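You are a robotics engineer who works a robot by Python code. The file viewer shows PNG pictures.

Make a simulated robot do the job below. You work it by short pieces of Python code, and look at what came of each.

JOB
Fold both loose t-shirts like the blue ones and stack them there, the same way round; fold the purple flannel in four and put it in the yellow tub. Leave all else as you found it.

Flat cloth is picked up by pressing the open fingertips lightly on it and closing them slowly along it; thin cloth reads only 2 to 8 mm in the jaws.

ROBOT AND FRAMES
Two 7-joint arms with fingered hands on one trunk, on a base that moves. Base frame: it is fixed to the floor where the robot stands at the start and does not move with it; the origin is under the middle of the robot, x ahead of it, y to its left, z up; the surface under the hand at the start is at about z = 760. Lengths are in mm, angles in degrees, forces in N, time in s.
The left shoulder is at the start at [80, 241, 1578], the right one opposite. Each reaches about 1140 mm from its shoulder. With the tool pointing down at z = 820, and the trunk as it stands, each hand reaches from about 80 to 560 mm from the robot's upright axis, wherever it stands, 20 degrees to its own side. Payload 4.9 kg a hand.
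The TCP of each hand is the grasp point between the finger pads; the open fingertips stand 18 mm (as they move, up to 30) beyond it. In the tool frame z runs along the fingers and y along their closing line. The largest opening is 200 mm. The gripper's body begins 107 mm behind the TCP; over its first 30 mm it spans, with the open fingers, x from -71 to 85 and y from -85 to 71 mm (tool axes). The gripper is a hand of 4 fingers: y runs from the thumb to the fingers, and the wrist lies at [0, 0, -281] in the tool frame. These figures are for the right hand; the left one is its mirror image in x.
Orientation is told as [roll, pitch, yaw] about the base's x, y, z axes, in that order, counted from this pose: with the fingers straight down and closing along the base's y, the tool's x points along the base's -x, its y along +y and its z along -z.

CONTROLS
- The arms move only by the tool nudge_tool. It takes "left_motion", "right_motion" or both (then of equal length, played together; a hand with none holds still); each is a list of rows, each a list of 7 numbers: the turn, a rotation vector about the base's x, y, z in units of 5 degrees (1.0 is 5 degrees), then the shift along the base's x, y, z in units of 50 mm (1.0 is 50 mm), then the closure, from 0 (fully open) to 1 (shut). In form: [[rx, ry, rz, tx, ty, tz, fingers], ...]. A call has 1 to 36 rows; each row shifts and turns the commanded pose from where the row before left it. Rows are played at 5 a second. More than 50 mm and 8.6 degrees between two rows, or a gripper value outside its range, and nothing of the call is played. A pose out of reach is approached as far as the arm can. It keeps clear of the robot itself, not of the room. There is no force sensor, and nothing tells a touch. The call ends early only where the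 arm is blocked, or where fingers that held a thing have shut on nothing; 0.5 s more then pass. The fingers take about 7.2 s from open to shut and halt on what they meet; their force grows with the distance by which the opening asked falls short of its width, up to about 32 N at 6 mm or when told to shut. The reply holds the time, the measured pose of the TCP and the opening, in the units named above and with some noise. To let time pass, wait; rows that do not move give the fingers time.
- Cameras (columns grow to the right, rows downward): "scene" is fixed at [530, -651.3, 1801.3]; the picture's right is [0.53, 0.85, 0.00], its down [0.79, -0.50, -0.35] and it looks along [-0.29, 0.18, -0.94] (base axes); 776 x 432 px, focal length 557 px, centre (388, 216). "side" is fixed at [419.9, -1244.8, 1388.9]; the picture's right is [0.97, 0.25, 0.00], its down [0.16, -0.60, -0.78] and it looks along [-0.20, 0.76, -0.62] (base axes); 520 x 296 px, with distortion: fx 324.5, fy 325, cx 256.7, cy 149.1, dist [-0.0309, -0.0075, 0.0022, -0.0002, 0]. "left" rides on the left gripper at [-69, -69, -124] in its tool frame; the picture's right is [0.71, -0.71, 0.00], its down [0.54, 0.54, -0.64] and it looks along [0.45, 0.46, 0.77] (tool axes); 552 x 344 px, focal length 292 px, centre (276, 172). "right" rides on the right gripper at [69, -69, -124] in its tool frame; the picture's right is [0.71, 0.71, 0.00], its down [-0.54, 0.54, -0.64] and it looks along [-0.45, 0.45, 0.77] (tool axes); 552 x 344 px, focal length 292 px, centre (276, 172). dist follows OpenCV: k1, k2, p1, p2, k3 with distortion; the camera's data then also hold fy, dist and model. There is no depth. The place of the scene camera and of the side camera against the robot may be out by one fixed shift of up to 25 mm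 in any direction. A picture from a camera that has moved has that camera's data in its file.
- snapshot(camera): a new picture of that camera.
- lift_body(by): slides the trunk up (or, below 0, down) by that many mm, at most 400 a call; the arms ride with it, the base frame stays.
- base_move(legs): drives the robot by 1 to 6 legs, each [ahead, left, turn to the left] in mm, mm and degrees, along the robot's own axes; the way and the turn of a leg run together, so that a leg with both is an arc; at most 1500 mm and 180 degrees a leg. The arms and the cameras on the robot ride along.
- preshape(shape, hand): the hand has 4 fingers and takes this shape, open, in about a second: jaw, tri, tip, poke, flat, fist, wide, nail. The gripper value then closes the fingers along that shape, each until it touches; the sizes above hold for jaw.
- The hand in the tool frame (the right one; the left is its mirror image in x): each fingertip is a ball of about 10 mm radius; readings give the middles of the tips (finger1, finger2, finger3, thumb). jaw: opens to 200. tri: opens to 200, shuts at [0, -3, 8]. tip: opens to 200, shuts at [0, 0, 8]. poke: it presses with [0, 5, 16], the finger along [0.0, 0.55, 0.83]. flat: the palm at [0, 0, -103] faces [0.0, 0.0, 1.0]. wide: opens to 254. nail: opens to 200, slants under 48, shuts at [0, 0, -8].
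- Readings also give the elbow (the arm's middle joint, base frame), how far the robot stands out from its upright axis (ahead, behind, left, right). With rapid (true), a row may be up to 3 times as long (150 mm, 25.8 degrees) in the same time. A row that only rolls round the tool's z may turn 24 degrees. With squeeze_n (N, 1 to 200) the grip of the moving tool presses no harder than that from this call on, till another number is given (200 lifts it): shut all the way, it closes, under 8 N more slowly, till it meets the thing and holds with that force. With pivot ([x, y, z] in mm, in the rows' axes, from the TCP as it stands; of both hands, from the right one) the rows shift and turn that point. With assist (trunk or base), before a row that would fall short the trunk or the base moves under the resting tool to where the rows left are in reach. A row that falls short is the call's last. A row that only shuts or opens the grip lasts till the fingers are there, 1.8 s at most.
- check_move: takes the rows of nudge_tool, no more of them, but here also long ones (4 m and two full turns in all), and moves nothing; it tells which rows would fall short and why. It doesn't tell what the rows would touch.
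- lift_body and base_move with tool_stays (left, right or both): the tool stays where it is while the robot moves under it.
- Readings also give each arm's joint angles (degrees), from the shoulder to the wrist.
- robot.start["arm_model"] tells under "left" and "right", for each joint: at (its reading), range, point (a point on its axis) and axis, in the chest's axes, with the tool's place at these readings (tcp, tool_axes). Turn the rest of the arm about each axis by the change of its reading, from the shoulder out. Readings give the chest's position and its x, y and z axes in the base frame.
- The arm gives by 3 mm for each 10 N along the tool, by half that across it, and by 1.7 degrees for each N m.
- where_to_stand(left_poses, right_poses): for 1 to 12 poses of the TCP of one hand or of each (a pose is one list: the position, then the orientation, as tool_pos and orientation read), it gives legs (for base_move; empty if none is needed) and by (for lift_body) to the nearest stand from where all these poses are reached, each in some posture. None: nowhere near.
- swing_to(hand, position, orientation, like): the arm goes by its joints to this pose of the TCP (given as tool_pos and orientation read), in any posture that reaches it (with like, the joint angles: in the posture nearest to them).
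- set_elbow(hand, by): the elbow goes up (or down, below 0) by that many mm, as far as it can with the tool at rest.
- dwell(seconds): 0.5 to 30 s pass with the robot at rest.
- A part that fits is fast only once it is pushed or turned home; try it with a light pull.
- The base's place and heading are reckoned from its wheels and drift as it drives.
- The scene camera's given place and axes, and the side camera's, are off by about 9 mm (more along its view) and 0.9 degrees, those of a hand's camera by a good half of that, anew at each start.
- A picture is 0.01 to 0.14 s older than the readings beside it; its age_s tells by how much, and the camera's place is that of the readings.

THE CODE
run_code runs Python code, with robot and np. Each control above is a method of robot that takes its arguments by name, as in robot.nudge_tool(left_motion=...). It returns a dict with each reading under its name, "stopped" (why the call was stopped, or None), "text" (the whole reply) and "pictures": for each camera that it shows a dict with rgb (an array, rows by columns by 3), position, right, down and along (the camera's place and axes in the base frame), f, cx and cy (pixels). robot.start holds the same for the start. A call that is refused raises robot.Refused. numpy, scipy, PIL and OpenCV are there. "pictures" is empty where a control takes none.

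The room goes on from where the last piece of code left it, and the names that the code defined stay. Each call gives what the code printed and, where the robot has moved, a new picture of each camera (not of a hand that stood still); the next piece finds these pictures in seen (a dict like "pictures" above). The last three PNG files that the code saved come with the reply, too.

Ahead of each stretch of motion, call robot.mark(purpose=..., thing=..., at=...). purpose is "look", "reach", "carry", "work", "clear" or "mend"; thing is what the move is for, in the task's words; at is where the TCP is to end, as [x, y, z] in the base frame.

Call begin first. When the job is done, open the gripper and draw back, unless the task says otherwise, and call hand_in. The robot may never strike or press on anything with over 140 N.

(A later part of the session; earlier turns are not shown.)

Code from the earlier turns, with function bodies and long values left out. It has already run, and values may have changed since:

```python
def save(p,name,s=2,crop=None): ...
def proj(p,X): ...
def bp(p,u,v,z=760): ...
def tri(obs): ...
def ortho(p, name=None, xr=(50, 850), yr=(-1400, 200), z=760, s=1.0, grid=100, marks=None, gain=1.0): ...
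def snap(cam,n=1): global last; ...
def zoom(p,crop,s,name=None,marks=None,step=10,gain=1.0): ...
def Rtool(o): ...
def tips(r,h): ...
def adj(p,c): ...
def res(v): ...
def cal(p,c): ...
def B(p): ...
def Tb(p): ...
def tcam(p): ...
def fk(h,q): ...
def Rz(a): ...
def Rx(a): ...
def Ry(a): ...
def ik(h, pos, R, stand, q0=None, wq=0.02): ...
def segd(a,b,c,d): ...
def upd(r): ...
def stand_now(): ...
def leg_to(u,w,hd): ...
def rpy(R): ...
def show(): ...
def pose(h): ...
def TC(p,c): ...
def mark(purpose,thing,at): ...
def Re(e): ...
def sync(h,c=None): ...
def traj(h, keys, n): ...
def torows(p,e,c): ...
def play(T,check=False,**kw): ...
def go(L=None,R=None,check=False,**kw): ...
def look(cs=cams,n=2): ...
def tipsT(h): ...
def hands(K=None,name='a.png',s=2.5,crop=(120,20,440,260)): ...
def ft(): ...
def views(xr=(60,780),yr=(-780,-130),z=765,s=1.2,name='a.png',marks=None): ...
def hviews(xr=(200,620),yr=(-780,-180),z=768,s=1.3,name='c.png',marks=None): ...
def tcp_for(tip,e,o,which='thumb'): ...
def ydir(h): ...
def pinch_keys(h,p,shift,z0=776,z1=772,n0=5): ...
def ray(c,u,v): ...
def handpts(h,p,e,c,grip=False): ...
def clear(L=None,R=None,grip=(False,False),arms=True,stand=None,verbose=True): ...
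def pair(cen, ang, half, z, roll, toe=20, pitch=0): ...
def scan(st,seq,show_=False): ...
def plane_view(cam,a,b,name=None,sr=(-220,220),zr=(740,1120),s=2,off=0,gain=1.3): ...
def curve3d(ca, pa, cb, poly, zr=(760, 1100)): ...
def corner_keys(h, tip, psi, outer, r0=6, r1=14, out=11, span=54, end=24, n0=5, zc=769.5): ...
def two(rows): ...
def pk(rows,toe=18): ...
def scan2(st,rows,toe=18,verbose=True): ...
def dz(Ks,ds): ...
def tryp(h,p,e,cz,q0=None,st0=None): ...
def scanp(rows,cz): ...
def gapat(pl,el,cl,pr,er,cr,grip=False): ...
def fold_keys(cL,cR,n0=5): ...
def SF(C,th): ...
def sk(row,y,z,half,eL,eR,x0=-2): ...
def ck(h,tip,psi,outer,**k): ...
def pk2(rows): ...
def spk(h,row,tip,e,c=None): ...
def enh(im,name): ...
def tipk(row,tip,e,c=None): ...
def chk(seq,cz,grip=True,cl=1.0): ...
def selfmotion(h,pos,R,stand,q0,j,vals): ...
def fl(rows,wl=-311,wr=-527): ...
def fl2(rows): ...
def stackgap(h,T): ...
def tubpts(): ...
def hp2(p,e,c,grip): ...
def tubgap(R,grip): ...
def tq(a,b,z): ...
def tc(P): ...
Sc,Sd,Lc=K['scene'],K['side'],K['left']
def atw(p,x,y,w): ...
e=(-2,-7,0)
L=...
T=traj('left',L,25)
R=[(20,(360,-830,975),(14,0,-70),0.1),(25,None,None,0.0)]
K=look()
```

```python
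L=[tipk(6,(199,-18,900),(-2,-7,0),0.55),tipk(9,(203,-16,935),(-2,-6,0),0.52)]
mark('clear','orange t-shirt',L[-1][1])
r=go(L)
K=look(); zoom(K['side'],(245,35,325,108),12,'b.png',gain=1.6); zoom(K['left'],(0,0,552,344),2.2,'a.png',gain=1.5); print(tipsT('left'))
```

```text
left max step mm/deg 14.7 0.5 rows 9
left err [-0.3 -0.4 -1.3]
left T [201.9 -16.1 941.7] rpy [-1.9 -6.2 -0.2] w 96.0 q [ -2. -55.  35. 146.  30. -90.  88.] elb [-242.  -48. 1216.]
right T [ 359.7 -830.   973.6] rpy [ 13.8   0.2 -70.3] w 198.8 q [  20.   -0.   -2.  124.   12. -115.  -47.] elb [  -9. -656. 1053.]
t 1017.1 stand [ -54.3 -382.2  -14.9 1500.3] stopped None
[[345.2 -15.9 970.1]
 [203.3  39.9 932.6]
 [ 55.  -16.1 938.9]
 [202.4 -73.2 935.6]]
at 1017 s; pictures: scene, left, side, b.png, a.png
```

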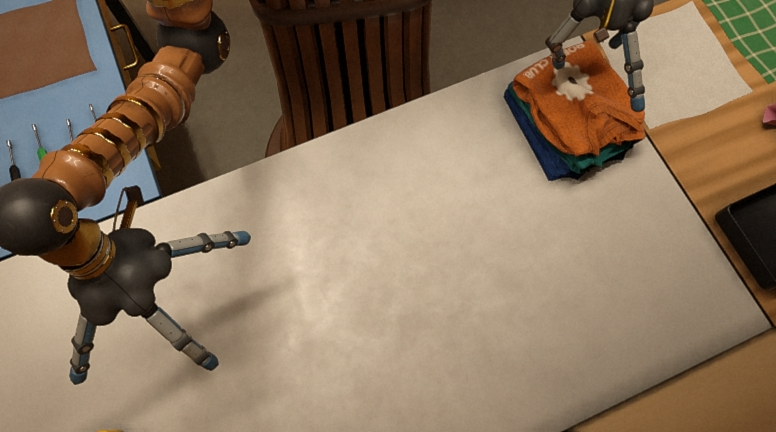

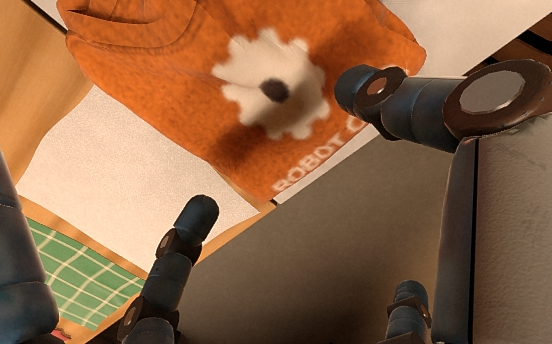

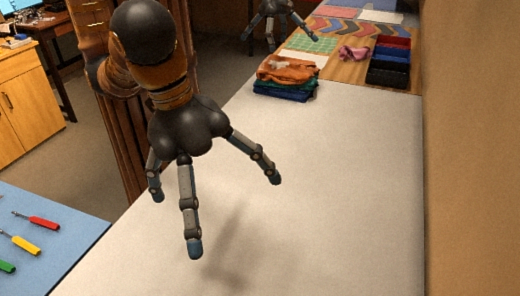

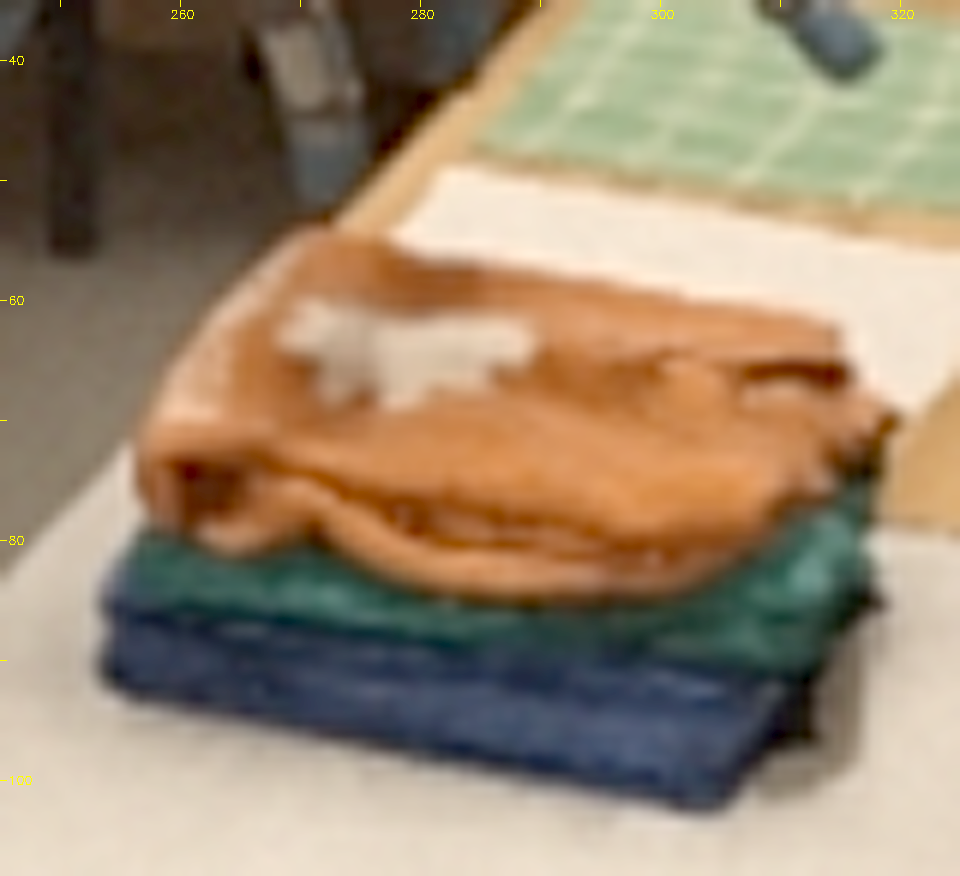

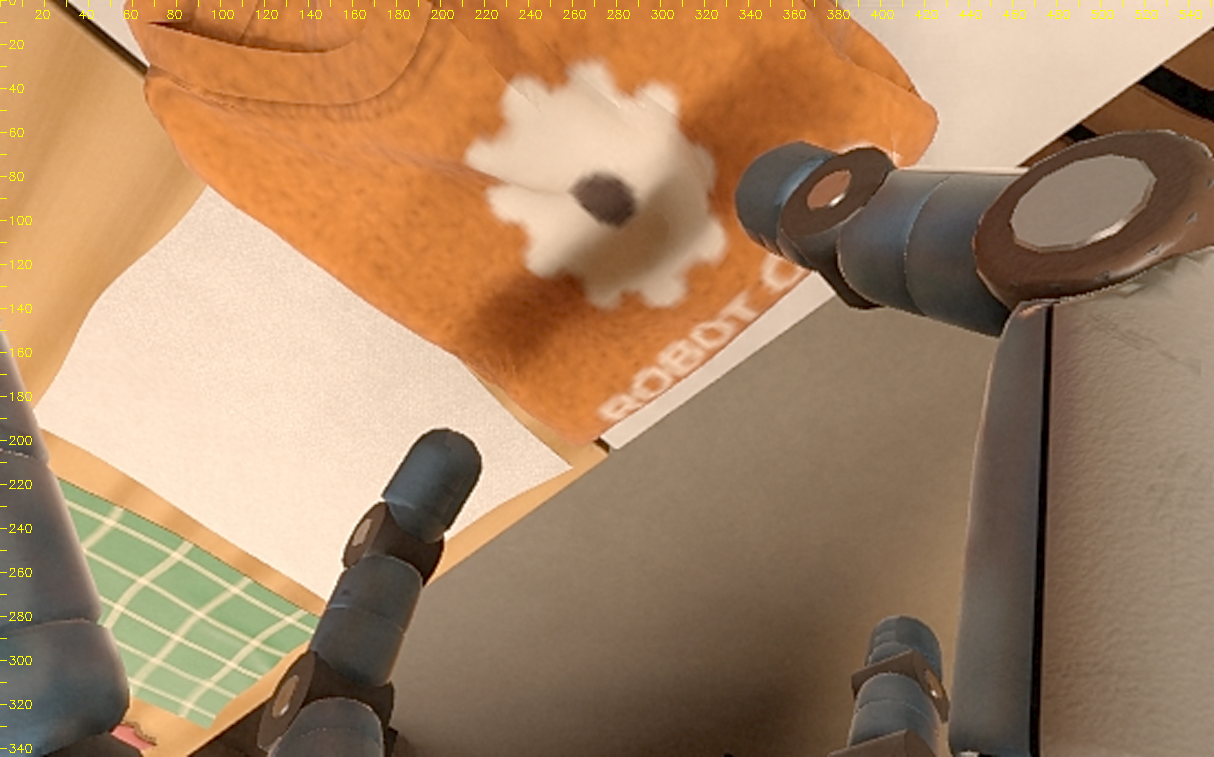

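```python
L=[(8,(275,70,990),(0,-2,0),0.3),(19,(350,215,1020),(0,0,0),0.0)]
o=clear(L,None)
if o[:,4].max()<2:
    mark('clear','orange t-shirt',L[-1][1])
    r=go(L)
    K=look(n=3); zoom(K['side'],(245,35,325,108),12,'b.png',gain=1.6)
    ortho(K['scene'],'a.png',xr=(80,430),yr=(-220,130),z=850,s=2.6,grid=50,gain=1.4)
    zoom(K['right'],(60,130,290,300),5,'c.png',gain=1.5)
```

```text
gap [379 381 382 384 387 389 392 395 397 399 401 404 406 409 412 414 416 418 419 420]
zmin 921.0 929.0
ikerr 0.0 0.9 L j6 -112.0 -90.0 j7 81.0 88.0 R j6 -114.0 -114.0 j7 -45.0 -44.0
left max step mm/deg 20.2 0.8 rows 19
left err [-0.3  0.1 -1. ]
left T [ 349.7  215.1 1019. ] rpy [-0.1 -0.2  0.1] w 199.2 q [ -45.  -50.   86.  120.   53. -106.   86.] elb [ -53.  146. 1212.]
right T [ 360.1 -829.2  974.3] rpy [ 13.7   0.2 -70.3] w 198.8 q [  20.   -0.   -2.  124.   12. -115.  -47.] elb [  -9. -656. 1053.]
t 1021.9 stand [ -54.3 -382.2  -14.9 1500.2] stopped None
at 1022 s; pictures: scene, left, side, b.png, a.png, c.png
```

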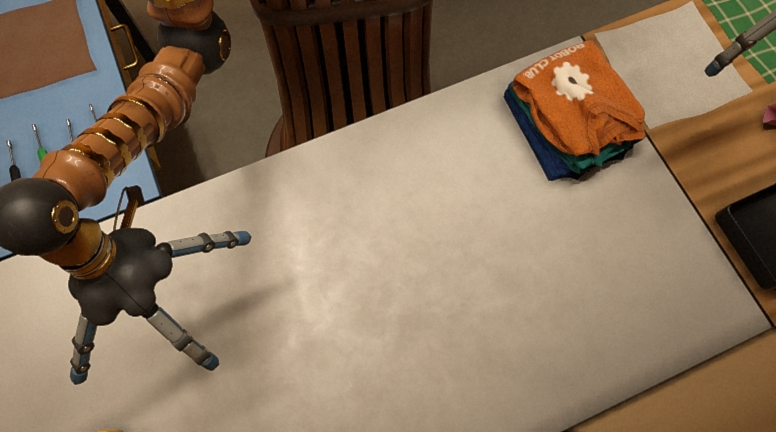

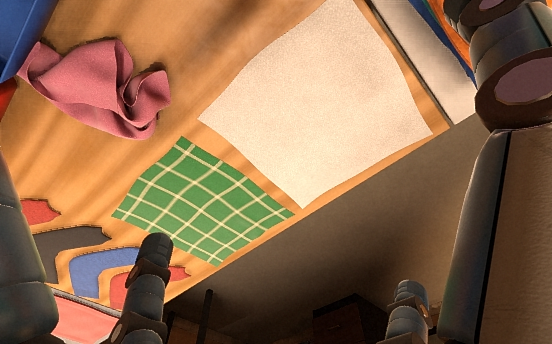

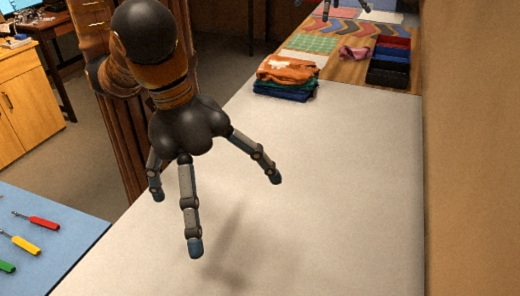

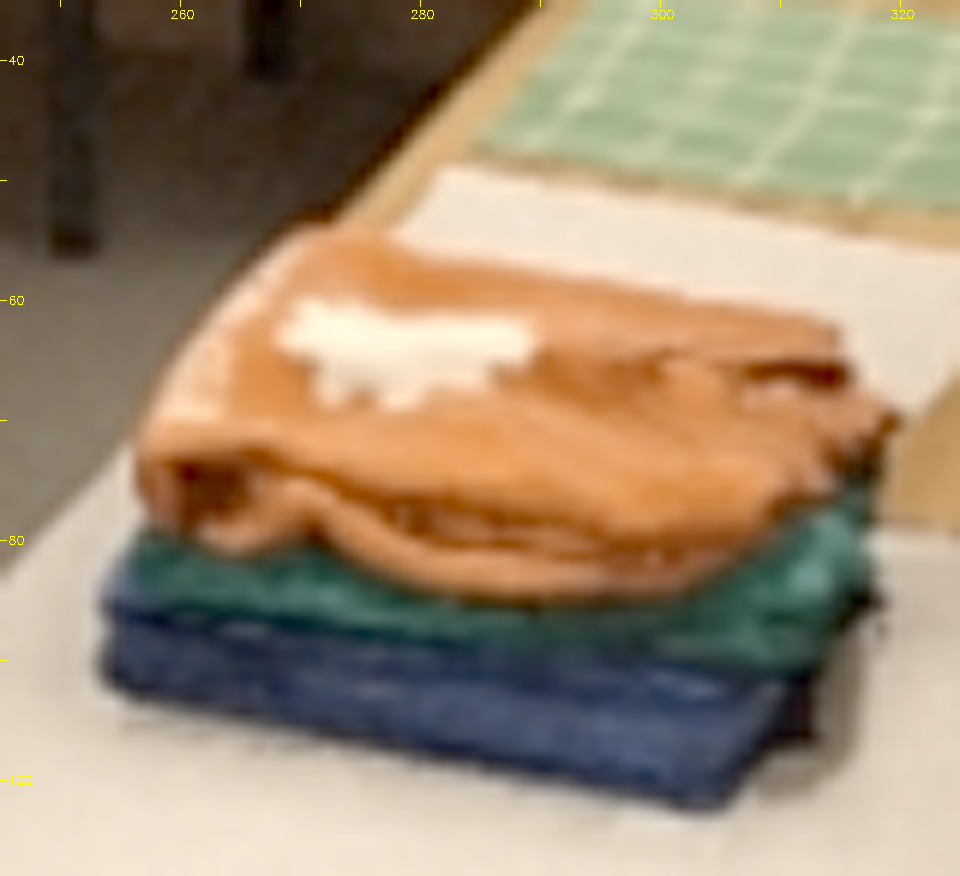

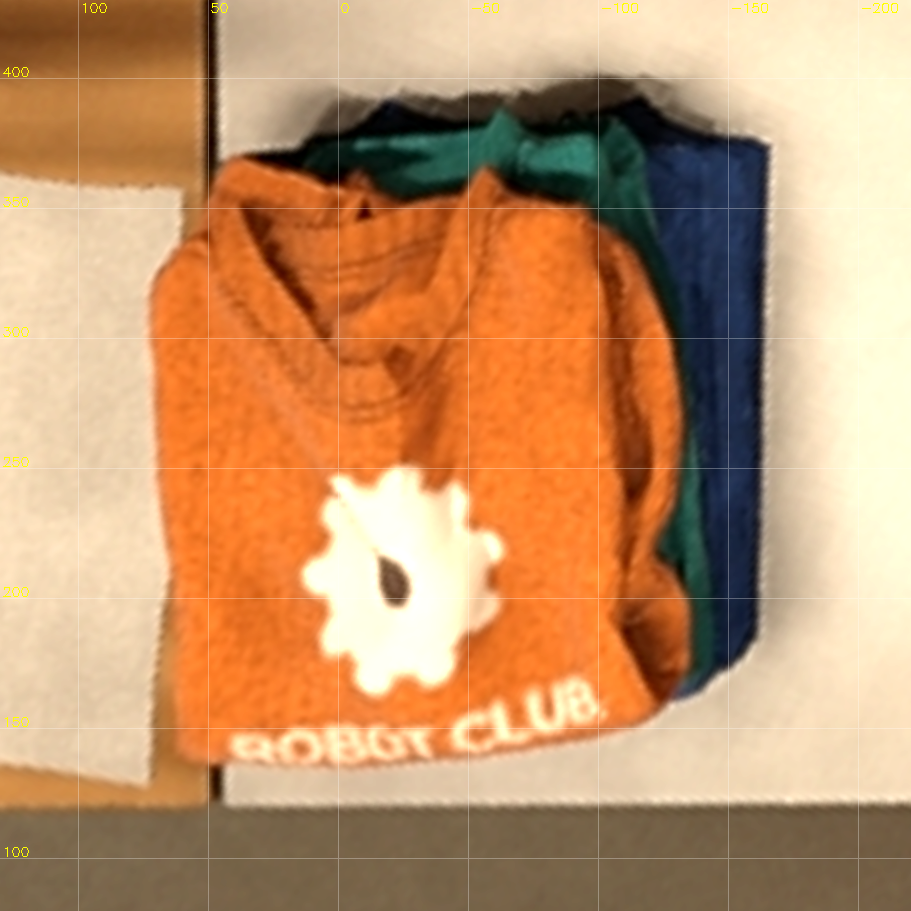

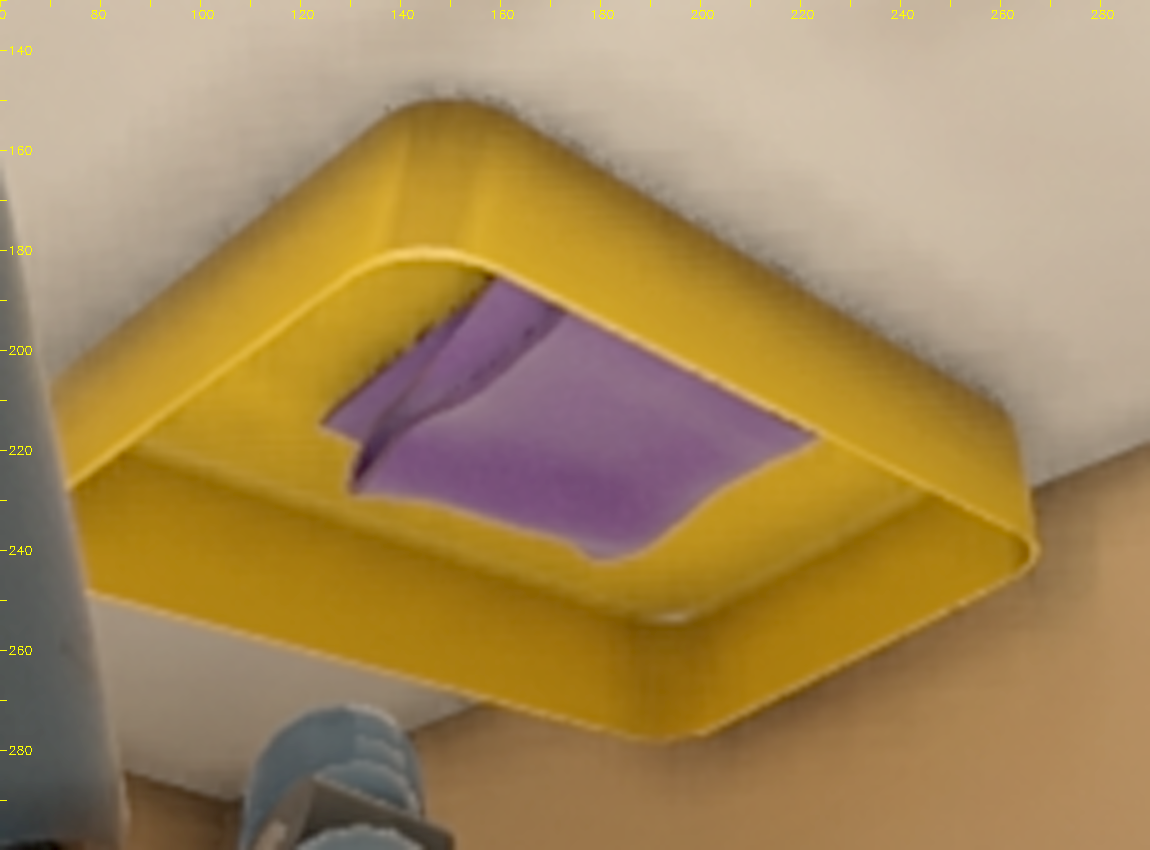

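Request:
hand_in()

```text
Handed in.
```

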